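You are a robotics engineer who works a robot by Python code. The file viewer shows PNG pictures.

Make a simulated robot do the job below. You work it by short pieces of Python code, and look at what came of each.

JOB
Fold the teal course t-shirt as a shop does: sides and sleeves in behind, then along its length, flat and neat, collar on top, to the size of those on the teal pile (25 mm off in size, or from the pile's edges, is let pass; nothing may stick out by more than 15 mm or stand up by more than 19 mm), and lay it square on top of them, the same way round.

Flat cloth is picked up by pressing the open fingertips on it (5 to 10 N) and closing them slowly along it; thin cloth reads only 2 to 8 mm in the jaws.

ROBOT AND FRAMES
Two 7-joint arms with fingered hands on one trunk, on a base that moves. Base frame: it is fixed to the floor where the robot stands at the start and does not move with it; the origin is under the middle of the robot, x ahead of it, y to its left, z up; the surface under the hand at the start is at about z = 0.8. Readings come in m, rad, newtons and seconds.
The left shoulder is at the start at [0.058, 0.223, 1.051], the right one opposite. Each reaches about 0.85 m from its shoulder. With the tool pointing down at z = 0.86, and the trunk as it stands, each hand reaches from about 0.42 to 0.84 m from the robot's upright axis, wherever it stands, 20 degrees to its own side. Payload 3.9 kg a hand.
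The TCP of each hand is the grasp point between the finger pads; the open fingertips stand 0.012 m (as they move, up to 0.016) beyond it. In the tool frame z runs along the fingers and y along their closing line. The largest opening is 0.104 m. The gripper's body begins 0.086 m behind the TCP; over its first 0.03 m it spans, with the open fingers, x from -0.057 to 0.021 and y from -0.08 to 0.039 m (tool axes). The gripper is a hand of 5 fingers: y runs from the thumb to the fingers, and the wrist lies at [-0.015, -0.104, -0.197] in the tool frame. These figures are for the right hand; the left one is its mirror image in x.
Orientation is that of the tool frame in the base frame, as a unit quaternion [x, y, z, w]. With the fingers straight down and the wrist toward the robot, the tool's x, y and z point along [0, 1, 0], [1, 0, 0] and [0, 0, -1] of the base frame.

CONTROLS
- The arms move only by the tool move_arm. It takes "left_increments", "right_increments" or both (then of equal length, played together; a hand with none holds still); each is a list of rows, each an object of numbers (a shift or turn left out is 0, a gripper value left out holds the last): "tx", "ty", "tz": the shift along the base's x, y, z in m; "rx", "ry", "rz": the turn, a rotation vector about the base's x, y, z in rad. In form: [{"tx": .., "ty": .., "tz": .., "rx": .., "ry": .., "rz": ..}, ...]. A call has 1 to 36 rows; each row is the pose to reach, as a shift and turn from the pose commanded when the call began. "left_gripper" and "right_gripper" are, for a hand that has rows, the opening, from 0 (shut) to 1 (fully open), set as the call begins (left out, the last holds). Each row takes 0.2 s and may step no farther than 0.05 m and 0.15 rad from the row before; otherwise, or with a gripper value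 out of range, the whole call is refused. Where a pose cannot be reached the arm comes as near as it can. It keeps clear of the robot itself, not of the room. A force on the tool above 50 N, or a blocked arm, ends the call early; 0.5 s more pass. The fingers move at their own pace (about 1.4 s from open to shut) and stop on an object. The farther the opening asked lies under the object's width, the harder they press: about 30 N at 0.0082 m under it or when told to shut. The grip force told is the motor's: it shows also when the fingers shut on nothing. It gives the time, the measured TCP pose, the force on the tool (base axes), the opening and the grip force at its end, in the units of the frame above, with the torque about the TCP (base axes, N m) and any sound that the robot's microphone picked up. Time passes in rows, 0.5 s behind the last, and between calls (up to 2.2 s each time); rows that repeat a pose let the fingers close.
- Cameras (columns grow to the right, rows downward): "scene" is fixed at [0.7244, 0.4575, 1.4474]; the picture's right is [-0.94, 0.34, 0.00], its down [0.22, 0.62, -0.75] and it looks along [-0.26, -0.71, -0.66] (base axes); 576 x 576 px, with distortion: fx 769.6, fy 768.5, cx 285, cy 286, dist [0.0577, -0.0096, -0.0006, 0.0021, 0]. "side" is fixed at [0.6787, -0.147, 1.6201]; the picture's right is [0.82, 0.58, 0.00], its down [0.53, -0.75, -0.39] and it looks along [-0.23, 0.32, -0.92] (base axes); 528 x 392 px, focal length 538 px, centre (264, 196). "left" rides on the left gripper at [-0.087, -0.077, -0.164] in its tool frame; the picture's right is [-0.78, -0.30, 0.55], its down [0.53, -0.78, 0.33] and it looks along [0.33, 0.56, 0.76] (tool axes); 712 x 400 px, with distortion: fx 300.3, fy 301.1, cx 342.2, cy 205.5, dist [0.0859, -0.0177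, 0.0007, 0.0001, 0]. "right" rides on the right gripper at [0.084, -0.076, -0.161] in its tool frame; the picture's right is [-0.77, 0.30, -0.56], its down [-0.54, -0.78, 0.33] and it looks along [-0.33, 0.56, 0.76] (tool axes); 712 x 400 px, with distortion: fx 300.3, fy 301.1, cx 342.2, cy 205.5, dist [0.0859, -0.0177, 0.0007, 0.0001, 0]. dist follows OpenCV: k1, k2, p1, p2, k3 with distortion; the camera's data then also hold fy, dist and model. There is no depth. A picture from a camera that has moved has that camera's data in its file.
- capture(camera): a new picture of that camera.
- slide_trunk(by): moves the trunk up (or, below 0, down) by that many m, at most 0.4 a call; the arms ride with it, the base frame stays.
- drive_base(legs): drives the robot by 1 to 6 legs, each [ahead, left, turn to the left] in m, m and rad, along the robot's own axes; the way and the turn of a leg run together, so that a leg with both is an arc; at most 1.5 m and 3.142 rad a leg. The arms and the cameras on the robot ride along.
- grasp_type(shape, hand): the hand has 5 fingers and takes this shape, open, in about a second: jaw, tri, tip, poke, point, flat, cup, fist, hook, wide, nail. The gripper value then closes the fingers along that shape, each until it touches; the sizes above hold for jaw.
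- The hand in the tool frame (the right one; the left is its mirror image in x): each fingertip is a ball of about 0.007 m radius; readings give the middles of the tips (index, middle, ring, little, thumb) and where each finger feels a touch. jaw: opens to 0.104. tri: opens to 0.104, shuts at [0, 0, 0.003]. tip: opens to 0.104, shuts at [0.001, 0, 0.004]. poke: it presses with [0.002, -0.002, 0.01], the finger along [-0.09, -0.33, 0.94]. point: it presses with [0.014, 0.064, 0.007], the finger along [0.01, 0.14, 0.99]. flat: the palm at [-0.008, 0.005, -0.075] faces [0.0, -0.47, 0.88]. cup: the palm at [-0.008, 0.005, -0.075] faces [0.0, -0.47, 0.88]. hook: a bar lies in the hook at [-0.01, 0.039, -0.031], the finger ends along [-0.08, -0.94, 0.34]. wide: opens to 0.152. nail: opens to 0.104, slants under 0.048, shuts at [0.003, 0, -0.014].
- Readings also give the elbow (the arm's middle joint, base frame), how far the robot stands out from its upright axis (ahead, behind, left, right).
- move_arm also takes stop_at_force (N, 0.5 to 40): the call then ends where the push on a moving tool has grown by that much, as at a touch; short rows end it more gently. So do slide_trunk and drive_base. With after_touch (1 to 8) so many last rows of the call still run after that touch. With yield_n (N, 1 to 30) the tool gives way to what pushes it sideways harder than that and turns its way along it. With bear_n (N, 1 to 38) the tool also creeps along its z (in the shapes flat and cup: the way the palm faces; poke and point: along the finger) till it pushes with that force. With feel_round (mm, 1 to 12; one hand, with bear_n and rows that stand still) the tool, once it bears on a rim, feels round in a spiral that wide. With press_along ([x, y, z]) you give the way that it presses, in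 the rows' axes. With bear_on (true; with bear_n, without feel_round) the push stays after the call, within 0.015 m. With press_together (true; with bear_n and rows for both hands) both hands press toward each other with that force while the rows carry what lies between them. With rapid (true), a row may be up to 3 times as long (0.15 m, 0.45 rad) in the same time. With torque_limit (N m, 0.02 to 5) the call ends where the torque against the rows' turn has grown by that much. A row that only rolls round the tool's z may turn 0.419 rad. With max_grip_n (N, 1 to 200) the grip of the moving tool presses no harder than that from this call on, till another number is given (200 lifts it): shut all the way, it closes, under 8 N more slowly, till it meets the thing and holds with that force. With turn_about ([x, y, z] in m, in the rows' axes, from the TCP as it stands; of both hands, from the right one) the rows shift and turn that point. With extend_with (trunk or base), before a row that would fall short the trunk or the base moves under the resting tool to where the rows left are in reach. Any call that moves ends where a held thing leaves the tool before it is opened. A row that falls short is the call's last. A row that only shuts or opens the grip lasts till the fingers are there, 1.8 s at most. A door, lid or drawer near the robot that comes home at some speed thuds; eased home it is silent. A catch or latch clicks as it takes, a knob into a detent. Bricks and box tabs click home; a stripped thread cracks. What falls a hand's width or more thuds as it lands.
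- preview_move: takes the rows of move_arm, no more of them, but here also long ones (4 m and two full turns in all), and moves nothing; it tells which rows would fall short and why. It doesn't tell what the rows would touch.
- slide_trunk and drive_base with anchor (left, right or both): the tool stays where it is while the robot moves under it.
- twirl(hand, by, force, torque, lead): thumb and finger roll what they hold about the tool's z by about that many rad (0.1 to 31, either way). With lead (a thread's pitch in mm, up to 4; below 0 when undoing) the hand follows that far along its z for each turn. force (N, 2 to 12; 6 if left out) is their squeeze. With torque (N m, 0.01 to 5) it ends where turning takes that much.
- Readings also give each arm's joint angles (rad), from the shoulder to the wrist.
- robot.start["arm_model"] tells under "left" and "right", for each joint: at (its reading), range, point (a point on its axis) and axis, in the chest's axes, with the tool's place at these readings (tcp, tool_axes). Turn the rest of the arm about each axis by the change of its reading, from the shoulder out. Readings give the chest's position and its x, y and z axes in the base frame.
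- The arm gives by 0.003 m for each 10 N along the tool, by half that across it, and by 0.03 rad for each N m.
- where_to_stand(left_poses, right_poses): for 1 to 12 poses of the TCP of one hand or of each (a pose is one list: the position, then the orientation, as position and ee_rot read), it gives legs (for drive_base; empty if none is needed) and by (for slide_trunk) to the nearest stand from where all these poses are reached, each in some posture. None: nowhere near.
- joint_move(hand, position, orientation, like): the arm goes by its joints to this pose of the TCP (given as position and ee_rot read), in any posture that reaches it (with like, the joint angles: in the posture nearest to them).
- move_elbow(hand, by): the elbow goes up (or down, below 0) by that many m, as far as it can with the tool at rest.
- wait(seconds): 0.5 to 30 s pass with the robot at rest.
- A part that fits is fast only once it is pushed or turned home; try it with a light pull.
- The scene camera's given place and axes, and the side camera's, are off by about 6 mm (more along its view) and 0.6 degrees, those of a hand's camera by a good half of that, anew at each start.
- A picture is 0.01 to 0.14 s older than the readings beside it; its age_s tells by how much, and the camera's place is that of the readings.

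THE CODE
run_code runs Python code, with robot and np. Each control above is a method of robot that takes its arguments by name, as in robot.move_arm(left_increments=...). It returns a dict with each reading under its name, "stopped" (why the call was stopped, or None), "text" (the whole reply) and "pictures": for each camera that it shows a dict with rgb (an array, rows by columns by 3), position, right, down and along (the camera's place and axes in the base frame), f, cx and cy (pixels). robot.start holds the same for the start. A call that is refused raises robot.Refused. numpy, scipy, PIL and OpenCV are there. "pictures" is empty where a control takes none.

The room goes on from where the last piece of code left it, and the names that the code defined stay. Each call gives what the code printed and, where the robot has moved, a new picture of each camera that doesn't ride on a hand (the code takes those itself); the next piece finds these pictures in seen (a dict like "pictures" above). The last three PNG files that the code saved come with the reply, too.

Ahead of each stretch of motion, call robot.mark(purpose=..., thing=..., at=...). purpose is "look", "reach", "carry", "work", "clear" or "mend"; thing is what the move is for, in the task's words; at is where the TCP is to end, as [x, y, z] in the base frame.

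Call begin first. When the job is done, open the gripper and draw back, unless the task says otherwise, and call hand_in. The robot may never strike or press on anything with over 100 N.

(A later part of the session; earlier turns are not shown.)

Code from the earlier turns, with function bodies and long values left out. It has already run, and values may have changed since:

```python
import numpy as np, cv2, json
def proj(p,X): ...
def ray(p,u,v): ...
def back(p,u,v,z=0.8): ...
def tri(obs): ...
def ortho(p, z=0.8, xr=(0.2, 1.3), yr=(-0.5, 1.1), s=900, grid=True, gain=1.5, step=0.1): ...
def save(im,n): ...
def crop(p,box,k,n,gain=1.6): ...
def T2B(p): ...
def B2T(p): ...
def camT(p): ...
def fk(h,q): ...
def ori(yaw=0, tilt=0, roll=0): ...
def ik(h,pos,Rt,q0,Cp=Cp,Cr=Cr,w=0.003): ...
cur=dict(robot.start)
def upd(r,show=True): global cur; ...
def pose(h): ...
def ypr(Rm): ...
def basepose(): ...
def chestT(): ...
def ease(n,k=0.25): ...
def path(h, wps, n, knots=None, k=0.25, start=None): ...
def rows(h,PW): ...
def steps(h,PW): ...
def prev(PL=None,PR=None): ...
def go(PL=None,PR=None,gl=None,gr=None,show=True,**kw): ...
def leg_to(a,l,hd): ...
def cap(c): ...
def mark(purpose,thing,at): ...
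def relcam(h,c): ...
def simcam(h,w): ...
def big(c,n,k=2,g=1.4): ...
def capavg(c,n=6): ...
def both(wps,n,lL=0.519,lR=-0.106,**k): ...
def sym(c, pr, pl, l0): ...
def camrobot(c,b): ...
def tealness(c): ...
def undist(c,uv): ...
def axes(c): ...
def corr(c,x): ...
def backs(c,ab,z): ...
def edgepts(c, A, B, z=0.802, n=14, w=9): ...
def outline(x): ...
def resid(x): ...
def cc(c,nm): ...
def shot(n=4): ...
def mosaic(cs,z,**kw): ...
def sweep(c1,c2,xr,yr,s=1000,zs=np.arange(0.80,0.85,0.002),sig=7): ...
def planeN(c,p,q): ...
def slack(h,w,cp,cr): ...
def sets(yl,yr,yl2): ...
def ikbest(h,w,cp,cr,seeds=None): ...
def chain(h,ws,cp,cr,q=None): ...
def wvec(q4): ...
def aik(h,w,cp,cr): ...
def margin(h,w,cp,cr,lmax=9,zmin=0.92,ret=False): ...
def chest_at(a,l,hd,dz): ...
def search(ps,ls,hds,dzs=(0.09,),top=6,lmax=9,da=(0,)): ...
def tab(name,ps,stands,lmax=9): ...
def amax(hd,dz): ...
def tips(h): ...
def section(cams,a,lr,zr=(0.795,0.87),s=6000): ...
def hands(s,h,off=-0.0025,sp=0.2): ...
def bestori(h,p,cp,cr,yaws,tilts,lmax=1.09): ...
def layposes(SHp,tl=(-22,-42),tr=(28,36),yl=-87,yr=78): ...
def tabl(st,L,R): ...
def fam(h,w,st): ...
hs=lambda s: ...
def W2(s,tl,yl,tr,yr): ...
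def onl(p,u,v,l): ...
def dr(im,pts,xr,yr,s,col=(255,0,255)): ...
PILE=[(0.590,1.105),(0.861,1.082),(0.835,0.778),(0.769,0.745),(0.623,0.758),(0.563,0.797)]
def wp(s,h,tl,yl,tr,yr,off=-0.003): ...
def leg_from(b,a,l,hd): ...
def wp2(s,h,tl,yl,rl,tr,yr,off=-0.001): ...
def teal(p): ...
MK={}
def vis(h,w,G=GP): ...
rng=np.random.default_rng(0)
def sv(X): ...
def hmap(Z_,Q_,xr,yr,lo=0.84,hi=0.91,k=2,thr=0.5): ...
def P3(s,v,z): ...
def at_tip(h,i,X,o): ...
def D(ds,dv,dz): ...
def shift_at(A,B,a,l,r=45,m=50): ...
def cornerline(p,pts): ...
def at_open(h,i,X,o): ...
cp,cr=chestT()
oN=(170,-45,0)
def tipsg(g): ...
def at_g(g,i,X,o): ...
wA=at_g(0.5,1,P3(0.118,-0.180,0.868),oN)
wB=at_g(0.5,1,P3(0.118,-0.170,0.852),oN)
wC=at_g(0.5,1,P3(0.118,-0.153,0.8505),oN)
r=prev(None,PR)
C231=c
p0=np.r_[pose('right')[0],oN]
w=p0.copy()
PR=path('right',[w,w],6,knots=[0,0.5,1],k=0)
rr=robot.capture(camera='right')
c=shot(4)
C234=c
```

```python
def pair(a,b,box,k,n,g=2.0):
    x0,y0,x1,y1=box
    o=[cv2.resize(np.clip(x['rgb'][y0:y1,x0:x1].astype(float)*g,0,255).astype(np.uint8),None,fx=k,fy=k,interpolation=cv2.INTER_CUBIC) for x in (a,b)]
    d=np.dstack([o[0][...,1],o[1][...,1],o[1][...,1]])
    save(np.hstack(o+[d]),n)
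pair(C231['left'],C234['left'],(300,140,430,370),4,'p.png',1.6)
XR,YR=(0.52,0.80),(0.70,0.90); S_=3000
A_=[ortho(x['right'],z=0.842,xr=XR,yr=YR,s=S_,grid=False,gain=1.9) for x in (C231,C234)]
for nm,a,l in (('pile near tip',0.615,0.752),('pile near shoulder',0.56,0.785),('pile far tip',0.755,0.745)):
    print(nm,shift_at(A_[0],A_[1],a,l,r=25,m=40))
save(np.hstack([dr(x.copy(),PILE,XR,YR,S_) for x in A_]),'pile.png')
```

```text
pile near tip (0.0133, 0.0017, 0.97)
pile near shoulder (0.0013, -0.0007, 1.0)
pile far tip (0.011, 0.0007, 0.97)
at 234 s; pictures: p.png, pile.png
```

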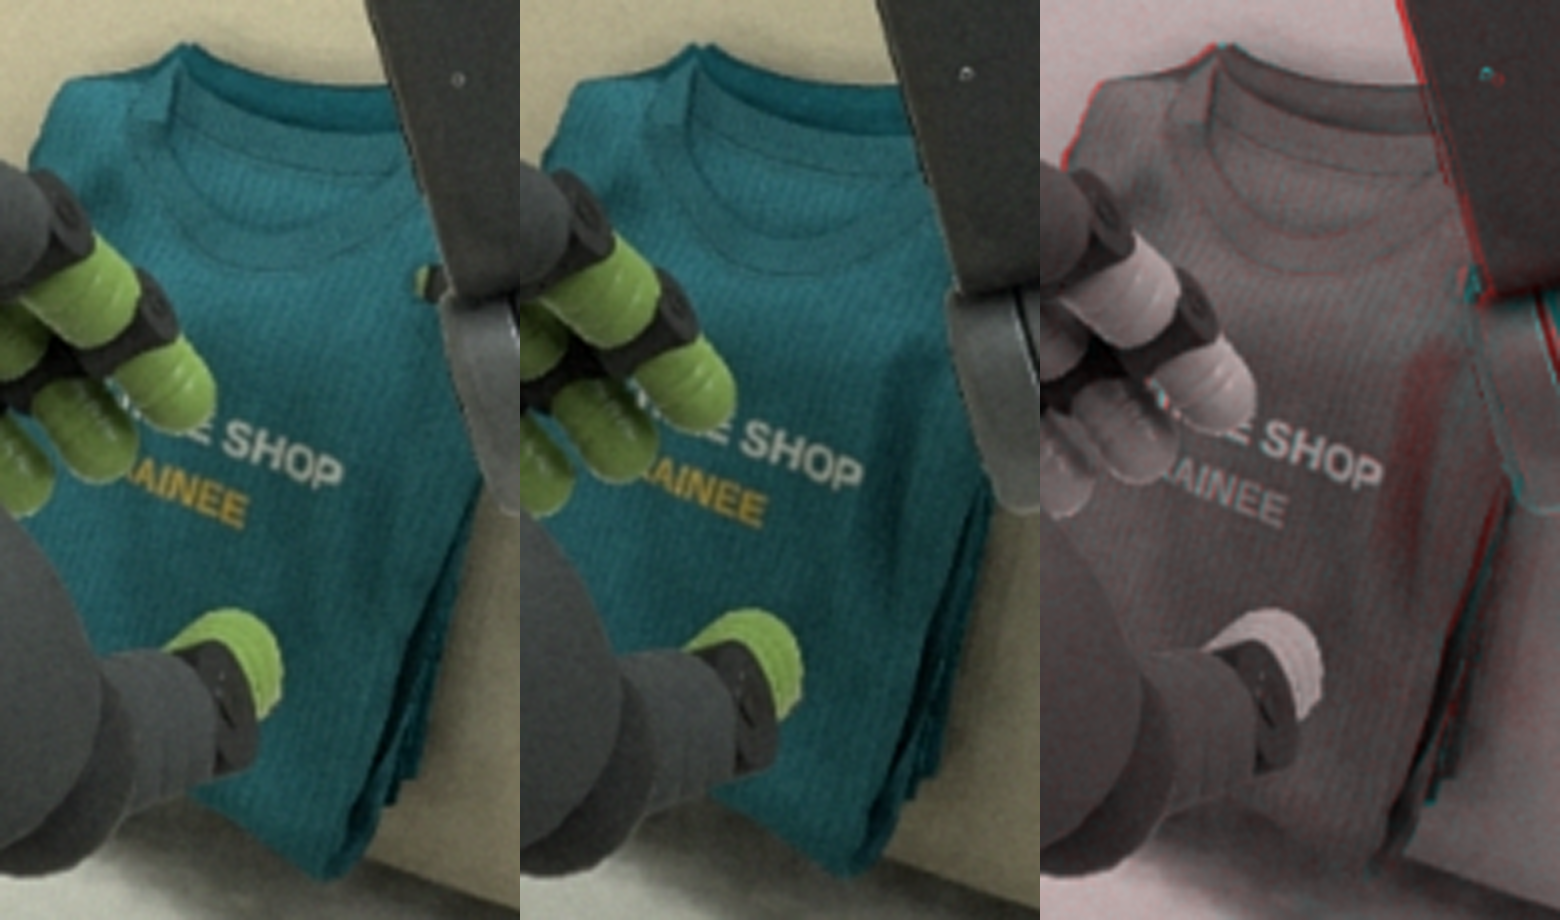

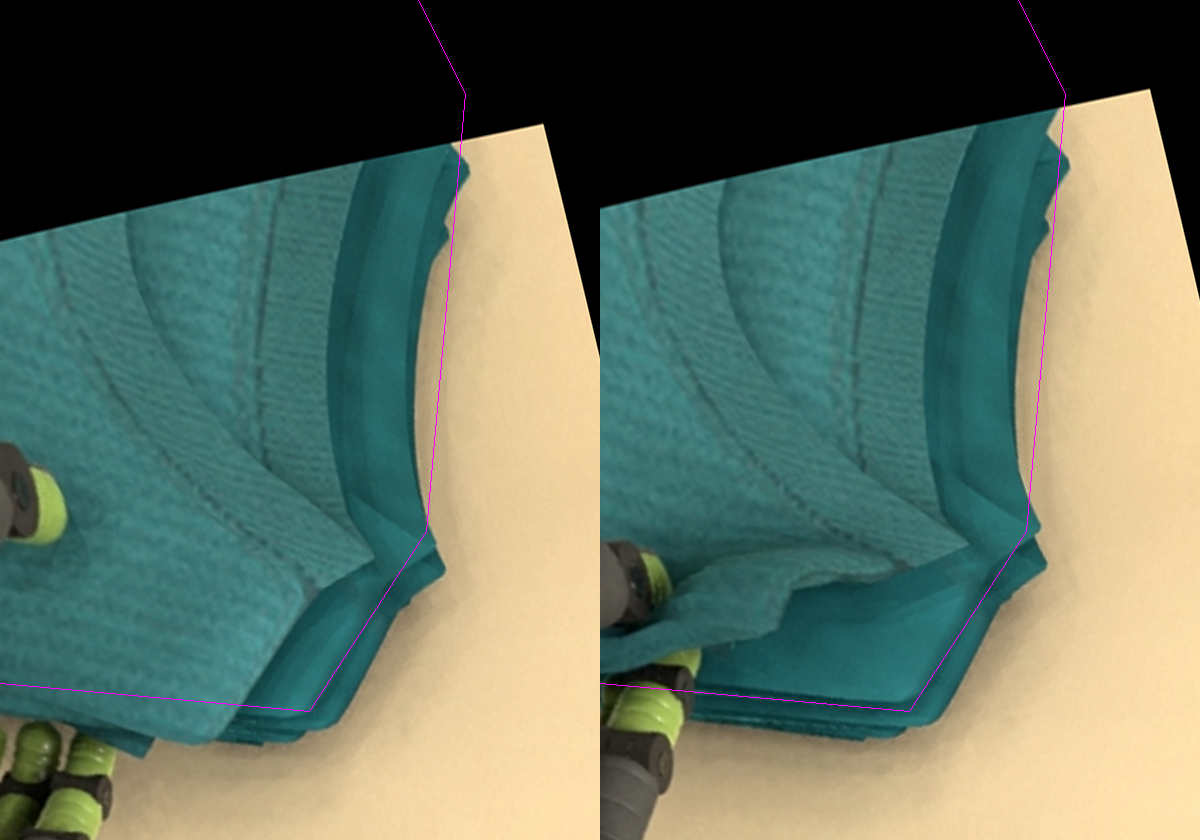

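```python
p0=np.r_[pose('right')[0],oN]
w1=p0.copy();w1[:3]+=D(0,-0.002,0.014);w2=p0.copy();w2[:3]+=D(-0.022,-0.001,0.02)
PR=path('right',[w1,w2],10,knots=[0,0.38,1],k=0.15)
mark('mend','teal course t-shirt',PR[-1,:3])
go(None,PR,show=False)
print([sv(t) for t in tips('right')],cur['stopped'],cur['right_wrist_force'],cur['right_opening'],cur['right_grasp_force'])
c=shot(4);C237=c
big(c['right'],'right.png')
pair(C234['left'],c['left'],(300,140,430,370),4,'p.png',1.6)
XR,YR=(0.52,0.88),(0.72,1.19); S_=2400
A_=[ortho(x['left'],z=0.878,xr=XR,yr=YR,s=S_,grid=False,gain=1.9) for x in (C234,c)]
for nm,a,l in (('print',0.65,0.962),('yellow',0.70,0.985),('near fold',0.612,1.142),('far shoulder',0.815,0.785),('far tip',0.755,0.772),('front neck',0.69,0.86)):
    print(nm,'(da,dl,q)',shift_at(A_[0],A_[1],a,l,r=28,m=70))
```

```text
[(0.079, -0.132, 0.891), (0.095, -0.141, 0.883), (0.112, -0.133, 0.891), (0.127, -0.141, 0.901), (0.084, -0.119, 0.905)] None [0.4, 0.4, -0.3] 0.0058 15.5
print (da,dl,q) (-0.0079, -0.015, 0.86)
yellow (da,dl,q) (-0.0096, -0.0108, 0.9)
near fold (da,dl,q) (-0.0183, -0.0217, 0.78)
far shoulder (da,dl,q) (0.0, -0.0008, 0.99)
far tip (da,dl,q) (0.0021, 0.0, 0.88)
front neck (da,dl,q) (0.0017, -0.0083, 0.83)
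at 237 s; pictures: scene, side, right.png, p.png
```

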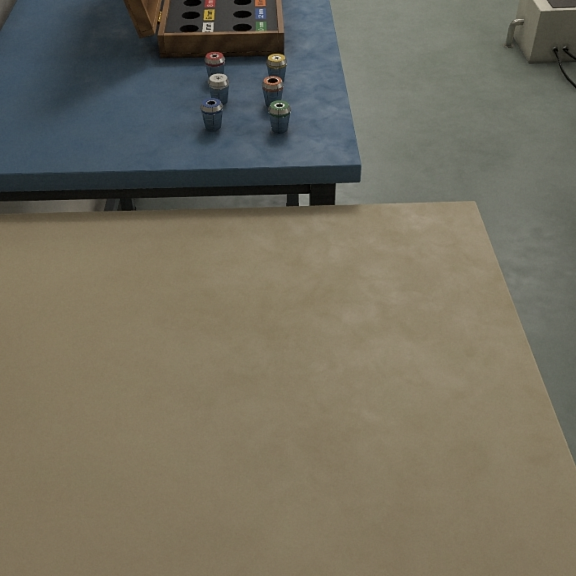

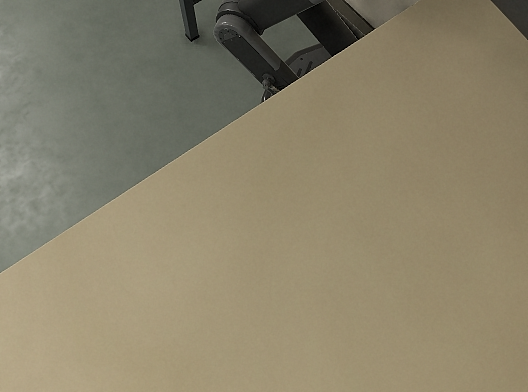

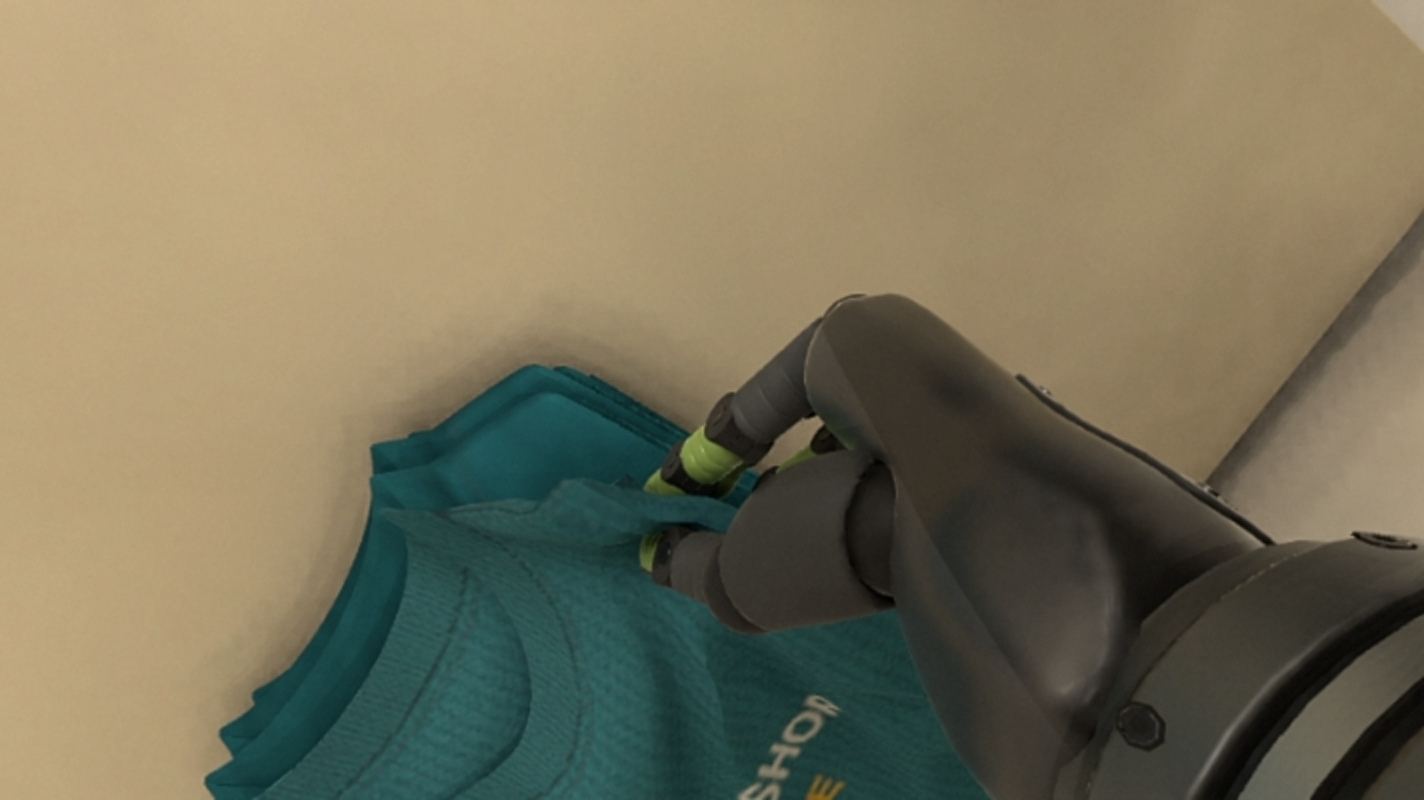

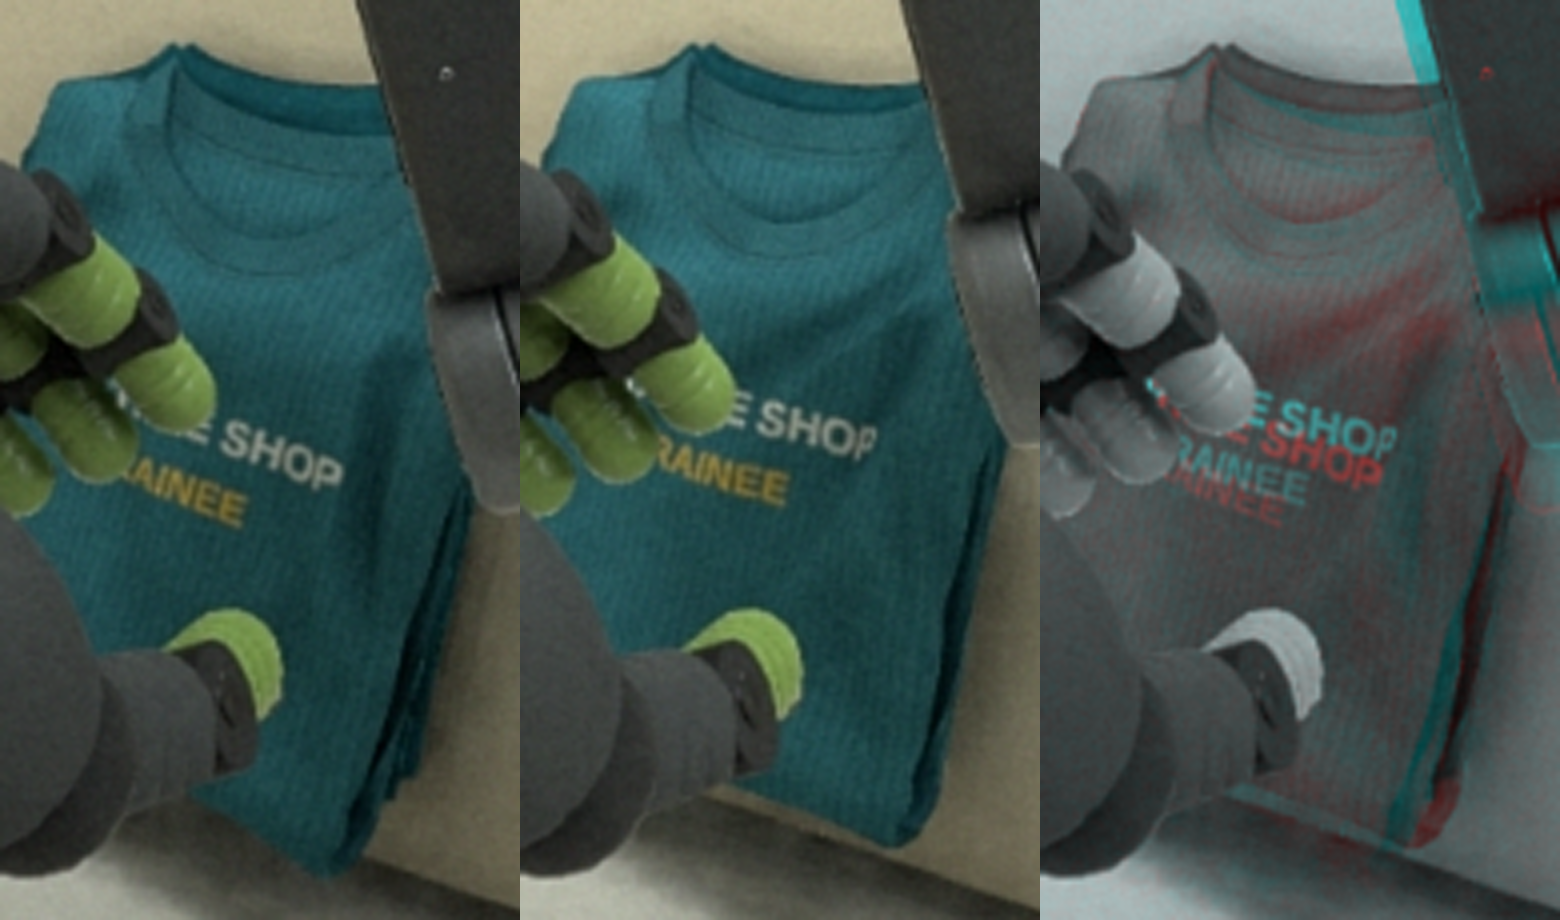

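```python
p1=np.r_[pose('right')[0],oN]
w1=p1.copy();w1[:3]+=D(-0.008,-0.001,-0.003);w2=p1.copy();w2[:3]+=D(-0.008,-0.004,-0.014)
PR=path('right',[w1,w2],6,knots=[0,0.55,1],k=0.2)
mark('mend','teal course t-shirt',PR[-1,:3])
go(None,PR,show=False)
p2=np.r_[pose('right')[0],oN];print(sv(p2[:3]))
w3=p2.copy();w3[:3]+=D(0,-0.004,0.001);w4=p2.copy();w4[:3]+=D(0,-0.032,0.002)
PR=path('right',[w3,w4],8,knots=[0,0.45,1],k=0.15)
mark('clear','teal course t-shirt',PR[-1,:3])
go(None,PR,gr=0.5,show=False)
print([sv(t) for t in tips('right')],cur['stopped'],cur['right_wrist_force'],cur['right_opening'])
c=shot(4);C241=c
big(c['right'],'right.png');big(c['left'],'left.png')
XR,YR=(0.52,0.88),(0.72,1.19); S_=1700
save(np.hstack([dr(mosaic([c[k]],0.876,xr=XR,yr=YR,s=S_,step=0.05,gain=1.8),PILE,XR,YR,S_) for k in ('left','right')]),'pile.png')
```

```text
(0.075, -0.133, 0.886)
[(0.072, -0.187, 0.861), (0.089, -0.185, 0.86), (0.105, -0.187, 0.863), (0.121, -0.195, 0.87), (0.073, -0.138, 0.91)] None [0.0, -0.1, 0.3] 0.0515
at 240 s; pictures: scene, side, right.png, left.png, pile.png
```

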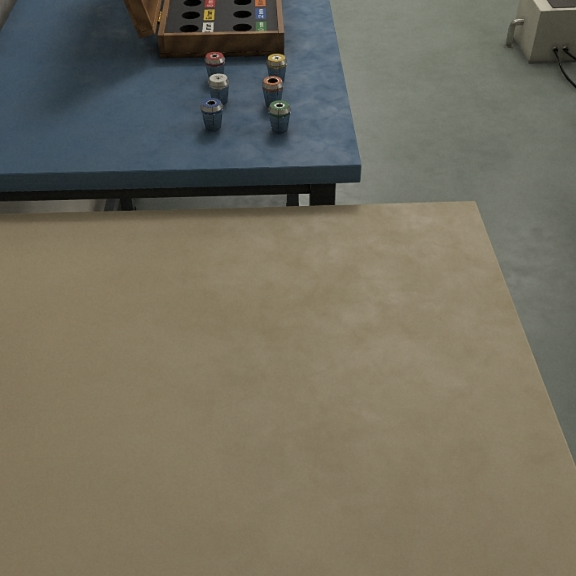

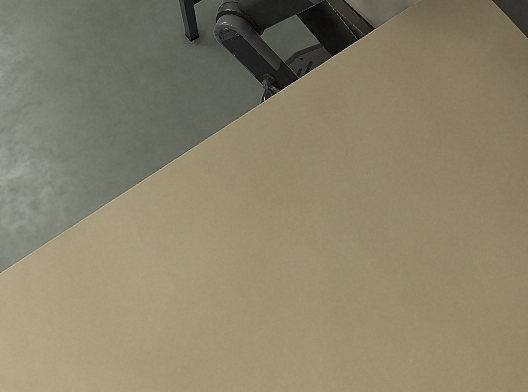

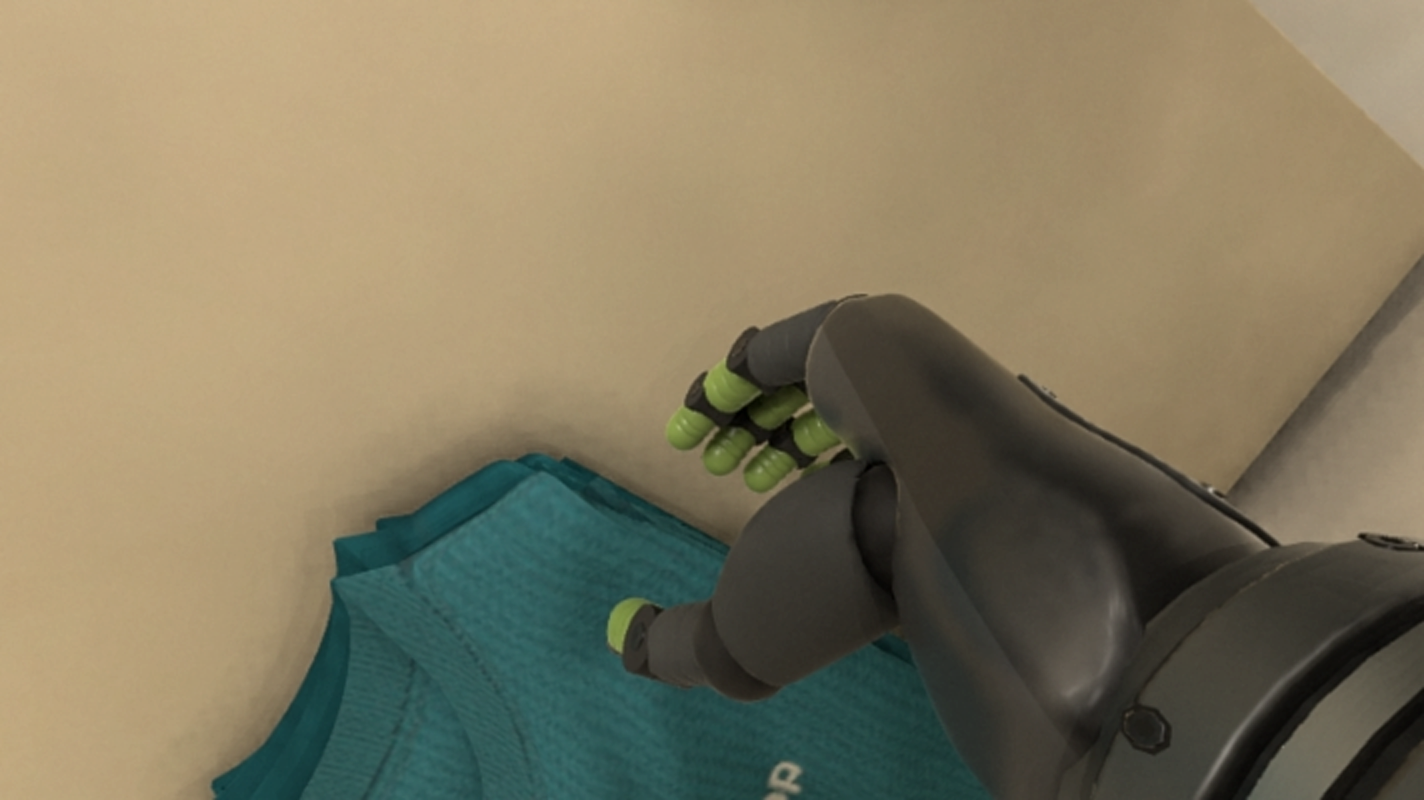

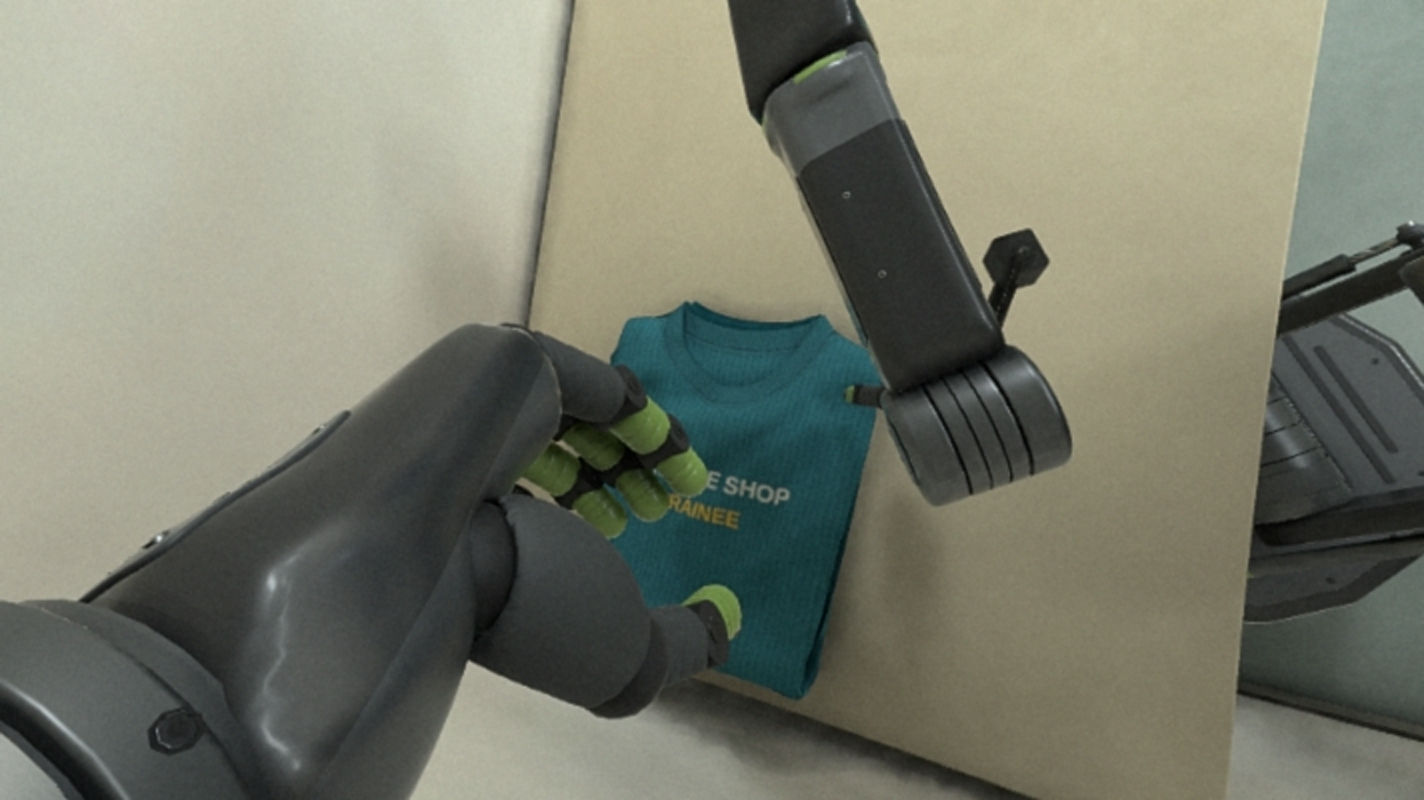

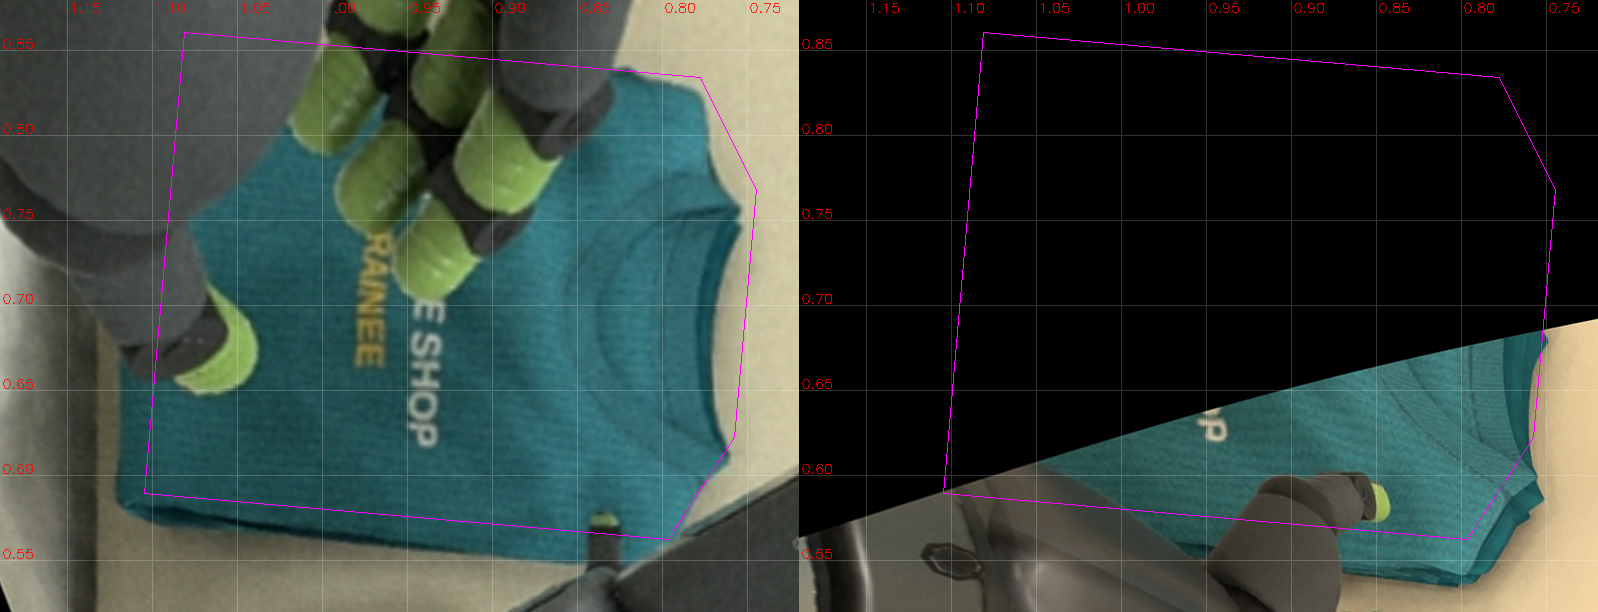

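```python
G4=np.array([P3(0.36,-0.147,0.88),P3(0.37,0,0.88),P3(0.375,0.11,0.89),P3(0.06,0.14,0.87),P3(0.04,0.125,0.88),P3(0.2,0.13,0.88),P3(0.01,0.065,0.865),P3(0.0,-0.09,0.865),P3(0.04,-0.153,0.875),P3(0.2,-0.15,0.88),P3(0.345,0.14,0.85)])
MK0=MK['right'].copy()
m=MK0.copy(); cv2.circle(m,(315,318),32,0,-1); cv2.circle(m,(345,205),28,0,-1); MK['right']=m
out=[]
for i in range(30000):
    w=rng.uniform([0.68,0.70,0.98,45,-25,-8],[0.84,0.86,1.14,100,15,8]); v,p=vis('right',w,G4)
    if v<1: continue
    mm=margin('right',list(w),cp,cr)
    if mm<0.3: continue
    cost=np.linalg.norm(w[:3]-[0.54,0.84,0.89])+np.linalg.norm(w[:3]-[0.83,0.84,0.89])+0.002*abs(w[4]+25)
    out.append((round(cost,3),round(float(mm),2),np.round(w,3).tolist(),np.round(p,2).tolist()))
out.sort(key=lambda x:x[0])
for o in out[:8]: print(o)
```

```text
(np.float64(0.58), 0.51, [0.798, 0.723, 1.045, 83.501, 4.934, 5.465], [0.72, 0.64, 1.21])
(np.float64(0.595), 0.46, [0.794, 0.802, 1.113, 65.459, -12.528, 5.963], [0.72, 0.8, 1.29])
(np.float64(0.595), 0.53, [0.788, 0.76, 1.091, 73.692, -1.799, 7.459], [0.71, 0.71, 1.26])
(np.float64(0.596), 0.43, [0.794, 0.824, 1.113, 97.52, -9.565, -3.829], [0.71, 0.76, 1.28])
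(np.float64(0.596), 0.52, [0.687, 0.803, 1.119, 45.521, -0.361, -7.777], [0.56, 0.82, 1.27])
(np.float64(0.599), 0.72, [0.727, 0.79, 1.117, 45.082, -1.487, 0.971], [0.62, 0.8, 1.28])
(np.float64(0.599), 0.43, [0.811, 0.705, 1.04, 89.381, 4.628, 5.082], [0.74, 0.62, 1.2])
(np.float64(0.6), 0.37, [0.826, 0.723, 1.044, 88.655, 5.985, 5.983], [0.76, 0.63, 1.2])
at 240 s; pictures: none, as the robot has not moved
```

```python
wV=[0.79,0.785,1.11,70,-10,5];print(vis('right',wV,G4))
PR=path('right',[[0.545,0.825,0.93,164,-42,0],[0.67,0.78,1.02,118,-25,2],wV],20,knots=[0,0.17,0.58,1],k=0.2)
print([round(float(margin('right',list(w),cp,cr)),2) for w in PR])
r=prev(None,PR)
assert 'every row is in reach' in r['text']
mark('mend','teal course t-shirt',PR[-1,:3])
go(None,PR,show=False)
print(pose('right')[0],cur['stopped'],cur['right_joint angles'])
c=shot(5);C245=c
big(c['right'],'right.png')
XR,YR=(0.52,0.90),(0.72,1.17); S_=1900
save(np.hstack([dr(mosaic([c[k]],0.878,xr=XR,yr=YR,s=S_,step=0.05,gain=1.8),PILE,XR,YR,S_) for k in ('left','right')]),'pile.png');print(c['left']['position'],c['right']['position'])
```

```text
(np.float64(0.9090909090909091), array([0.70855033, 0.76559155, 1.28716818]))
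[0.32, 0.31, 0.31, 0.31, 0.33, 0.37, 0.43, 0.52, 0.58, 0.61, 0.57, 0.59, 0.59, 0.59, 0.6, 0.56, 0.53, 0.51, 0.5, 0.49]
right steps (np.float64(0.027), 0.146)
every row is in reach
right fingertips at the last pose, as now bent (base frame): [[1.003, 0.542, 1.101], [1.016, 0.532, 1.099], [1.03, 0.523, 1.101], [1.045, 0.516, 1.111], [0.967, 0.485, 1.113]]
[0.7900851  0.78540767 1.1104    ] None [1.805, 0.92, -1.374, 1.189, 1.791, -1.524, -0.307]
[0.483351   0.89058721 1.45823889] [0.70927664 0.76310066 1.2915218 ]
at 245 s; pictures: scene, side, right.png, pile.png
```

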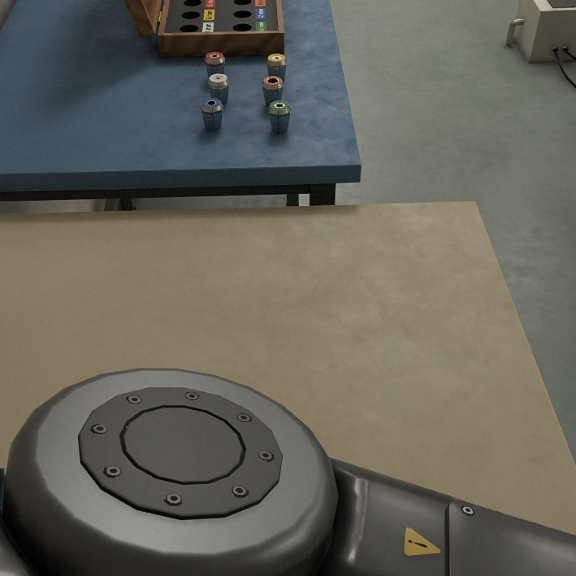

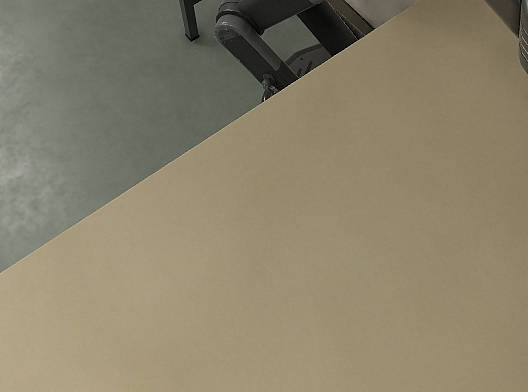

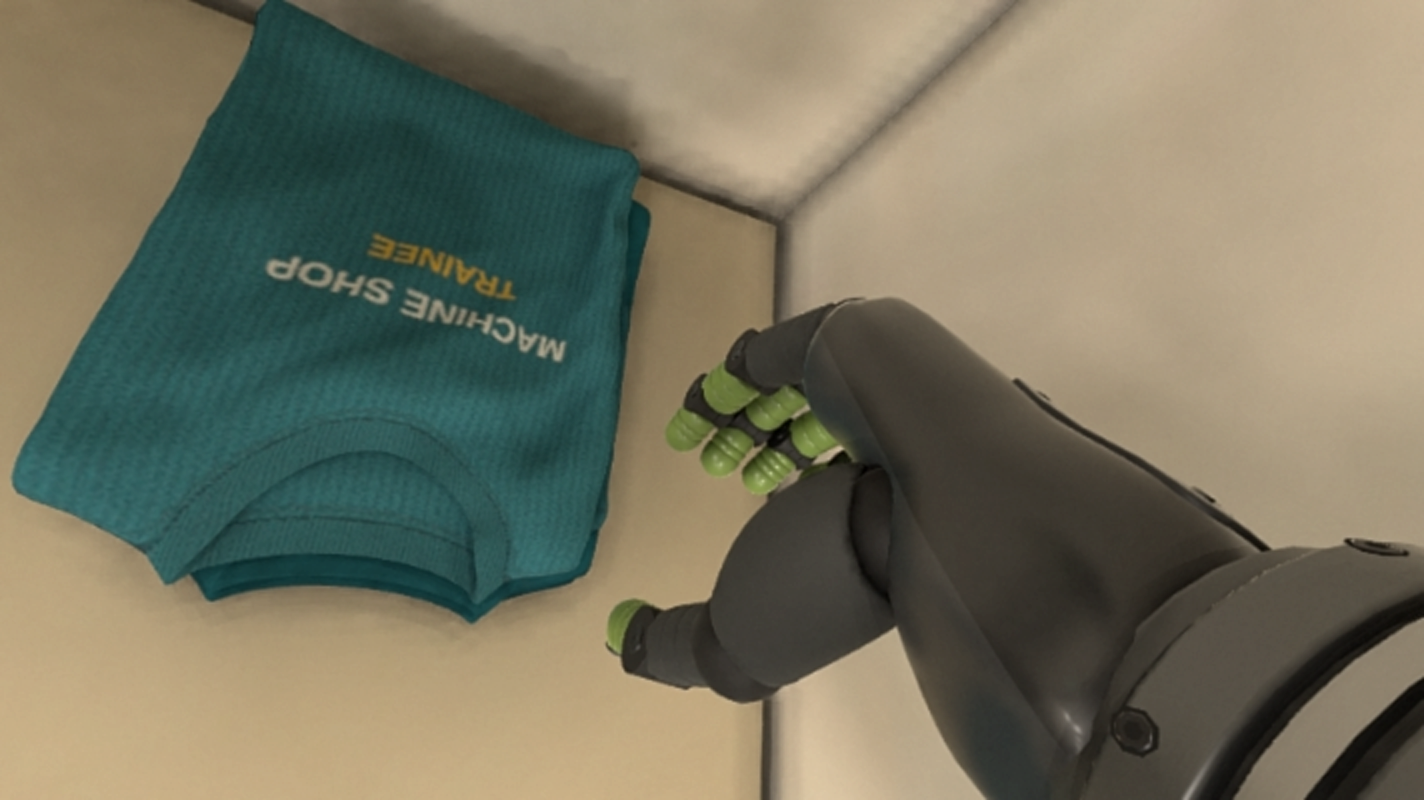

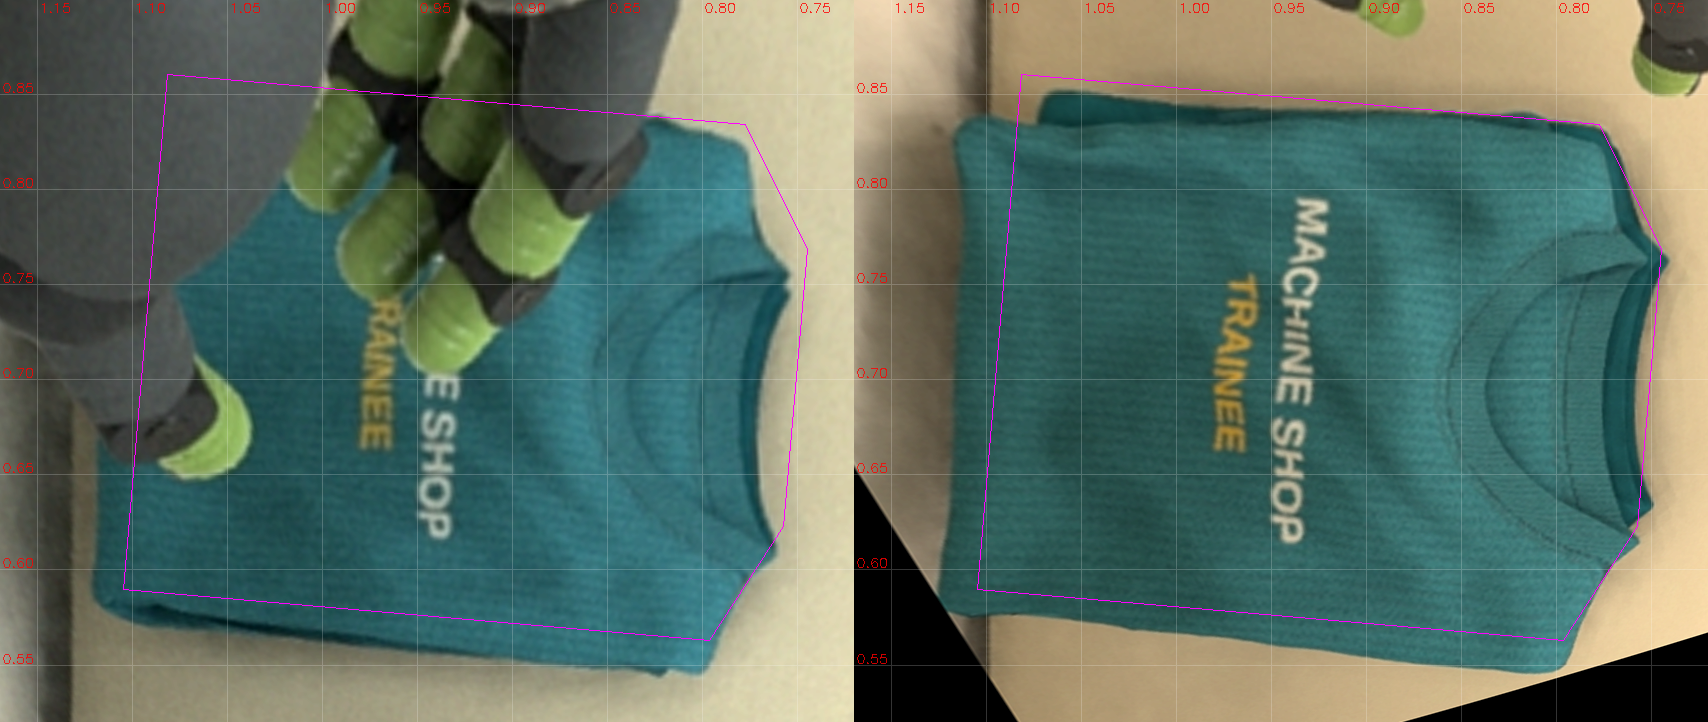

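```python
oR=(80,40,2)
wR=at_g(0.35,4,P3(0.088,0.160,0.878),oR)
PR=path('right',[[0.845,0.79,0.99,76,20,3],list(np.array(wR[:3])+[0.003,-0.008,0.03])+[79,37,2],wR],16,knots=[0,0.5,0.82,1],k=0.2)
print([round(float(margin('right',list(w),cp,cr)),2) for w in PR],[round(float(margin('right',at_g(0.35,4,P3(0.088,v,0.871),oR),cp,cr)),2) for v in (0.14,0.11)])
r=prev(None,PR)
assert 'every row is in reach' in r['text']
mark('mend','teal course t-shirt',PR[-1,:3])
go(None,PR,gr=0.35,show=False)
print([sv(t) for t in tips('right')],cur['stopped'],cur['right_wrist_force'])
c=shot(5);C249=c
big(c['right'],'right.png');crop(c['right'],(200,180,400,400),5,'r.png',2.2);crop(C245['right'],(220,160,340,320),6,'r2.png',2.0)
```

```text
[0.49, 0.5, 0.51, 0.52, 0.52, 0.51, 0.5, 0.48, 0.45, 0.42, 0.38, 0.34, 0.31, 0.28, 0.27, 0.27] [0.35, 0.44]
right steps (np.float64(0.021), 0.08)
every row is in reach
right fingertips at the last pose, as now bent (base frame): [[1.086, 0.573, 0.915], [1.101, 0.566, 0.914], [1.115, 0.557, 0.918], [1.126, 0.545, 0.928], [1.067, 0.524, 0.872]]
[(0.128, 0.159, 0.91), (0.127, 0.175, 0.91), (0.123, 0.191, 0.913), (0.117, 0.205, 0.922), (0.088, 0.16, 0.878)] None [0.0, 0.6, 0.0]
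at 248 s; pictures: scene, side, right.png, r.png, r2.png
```

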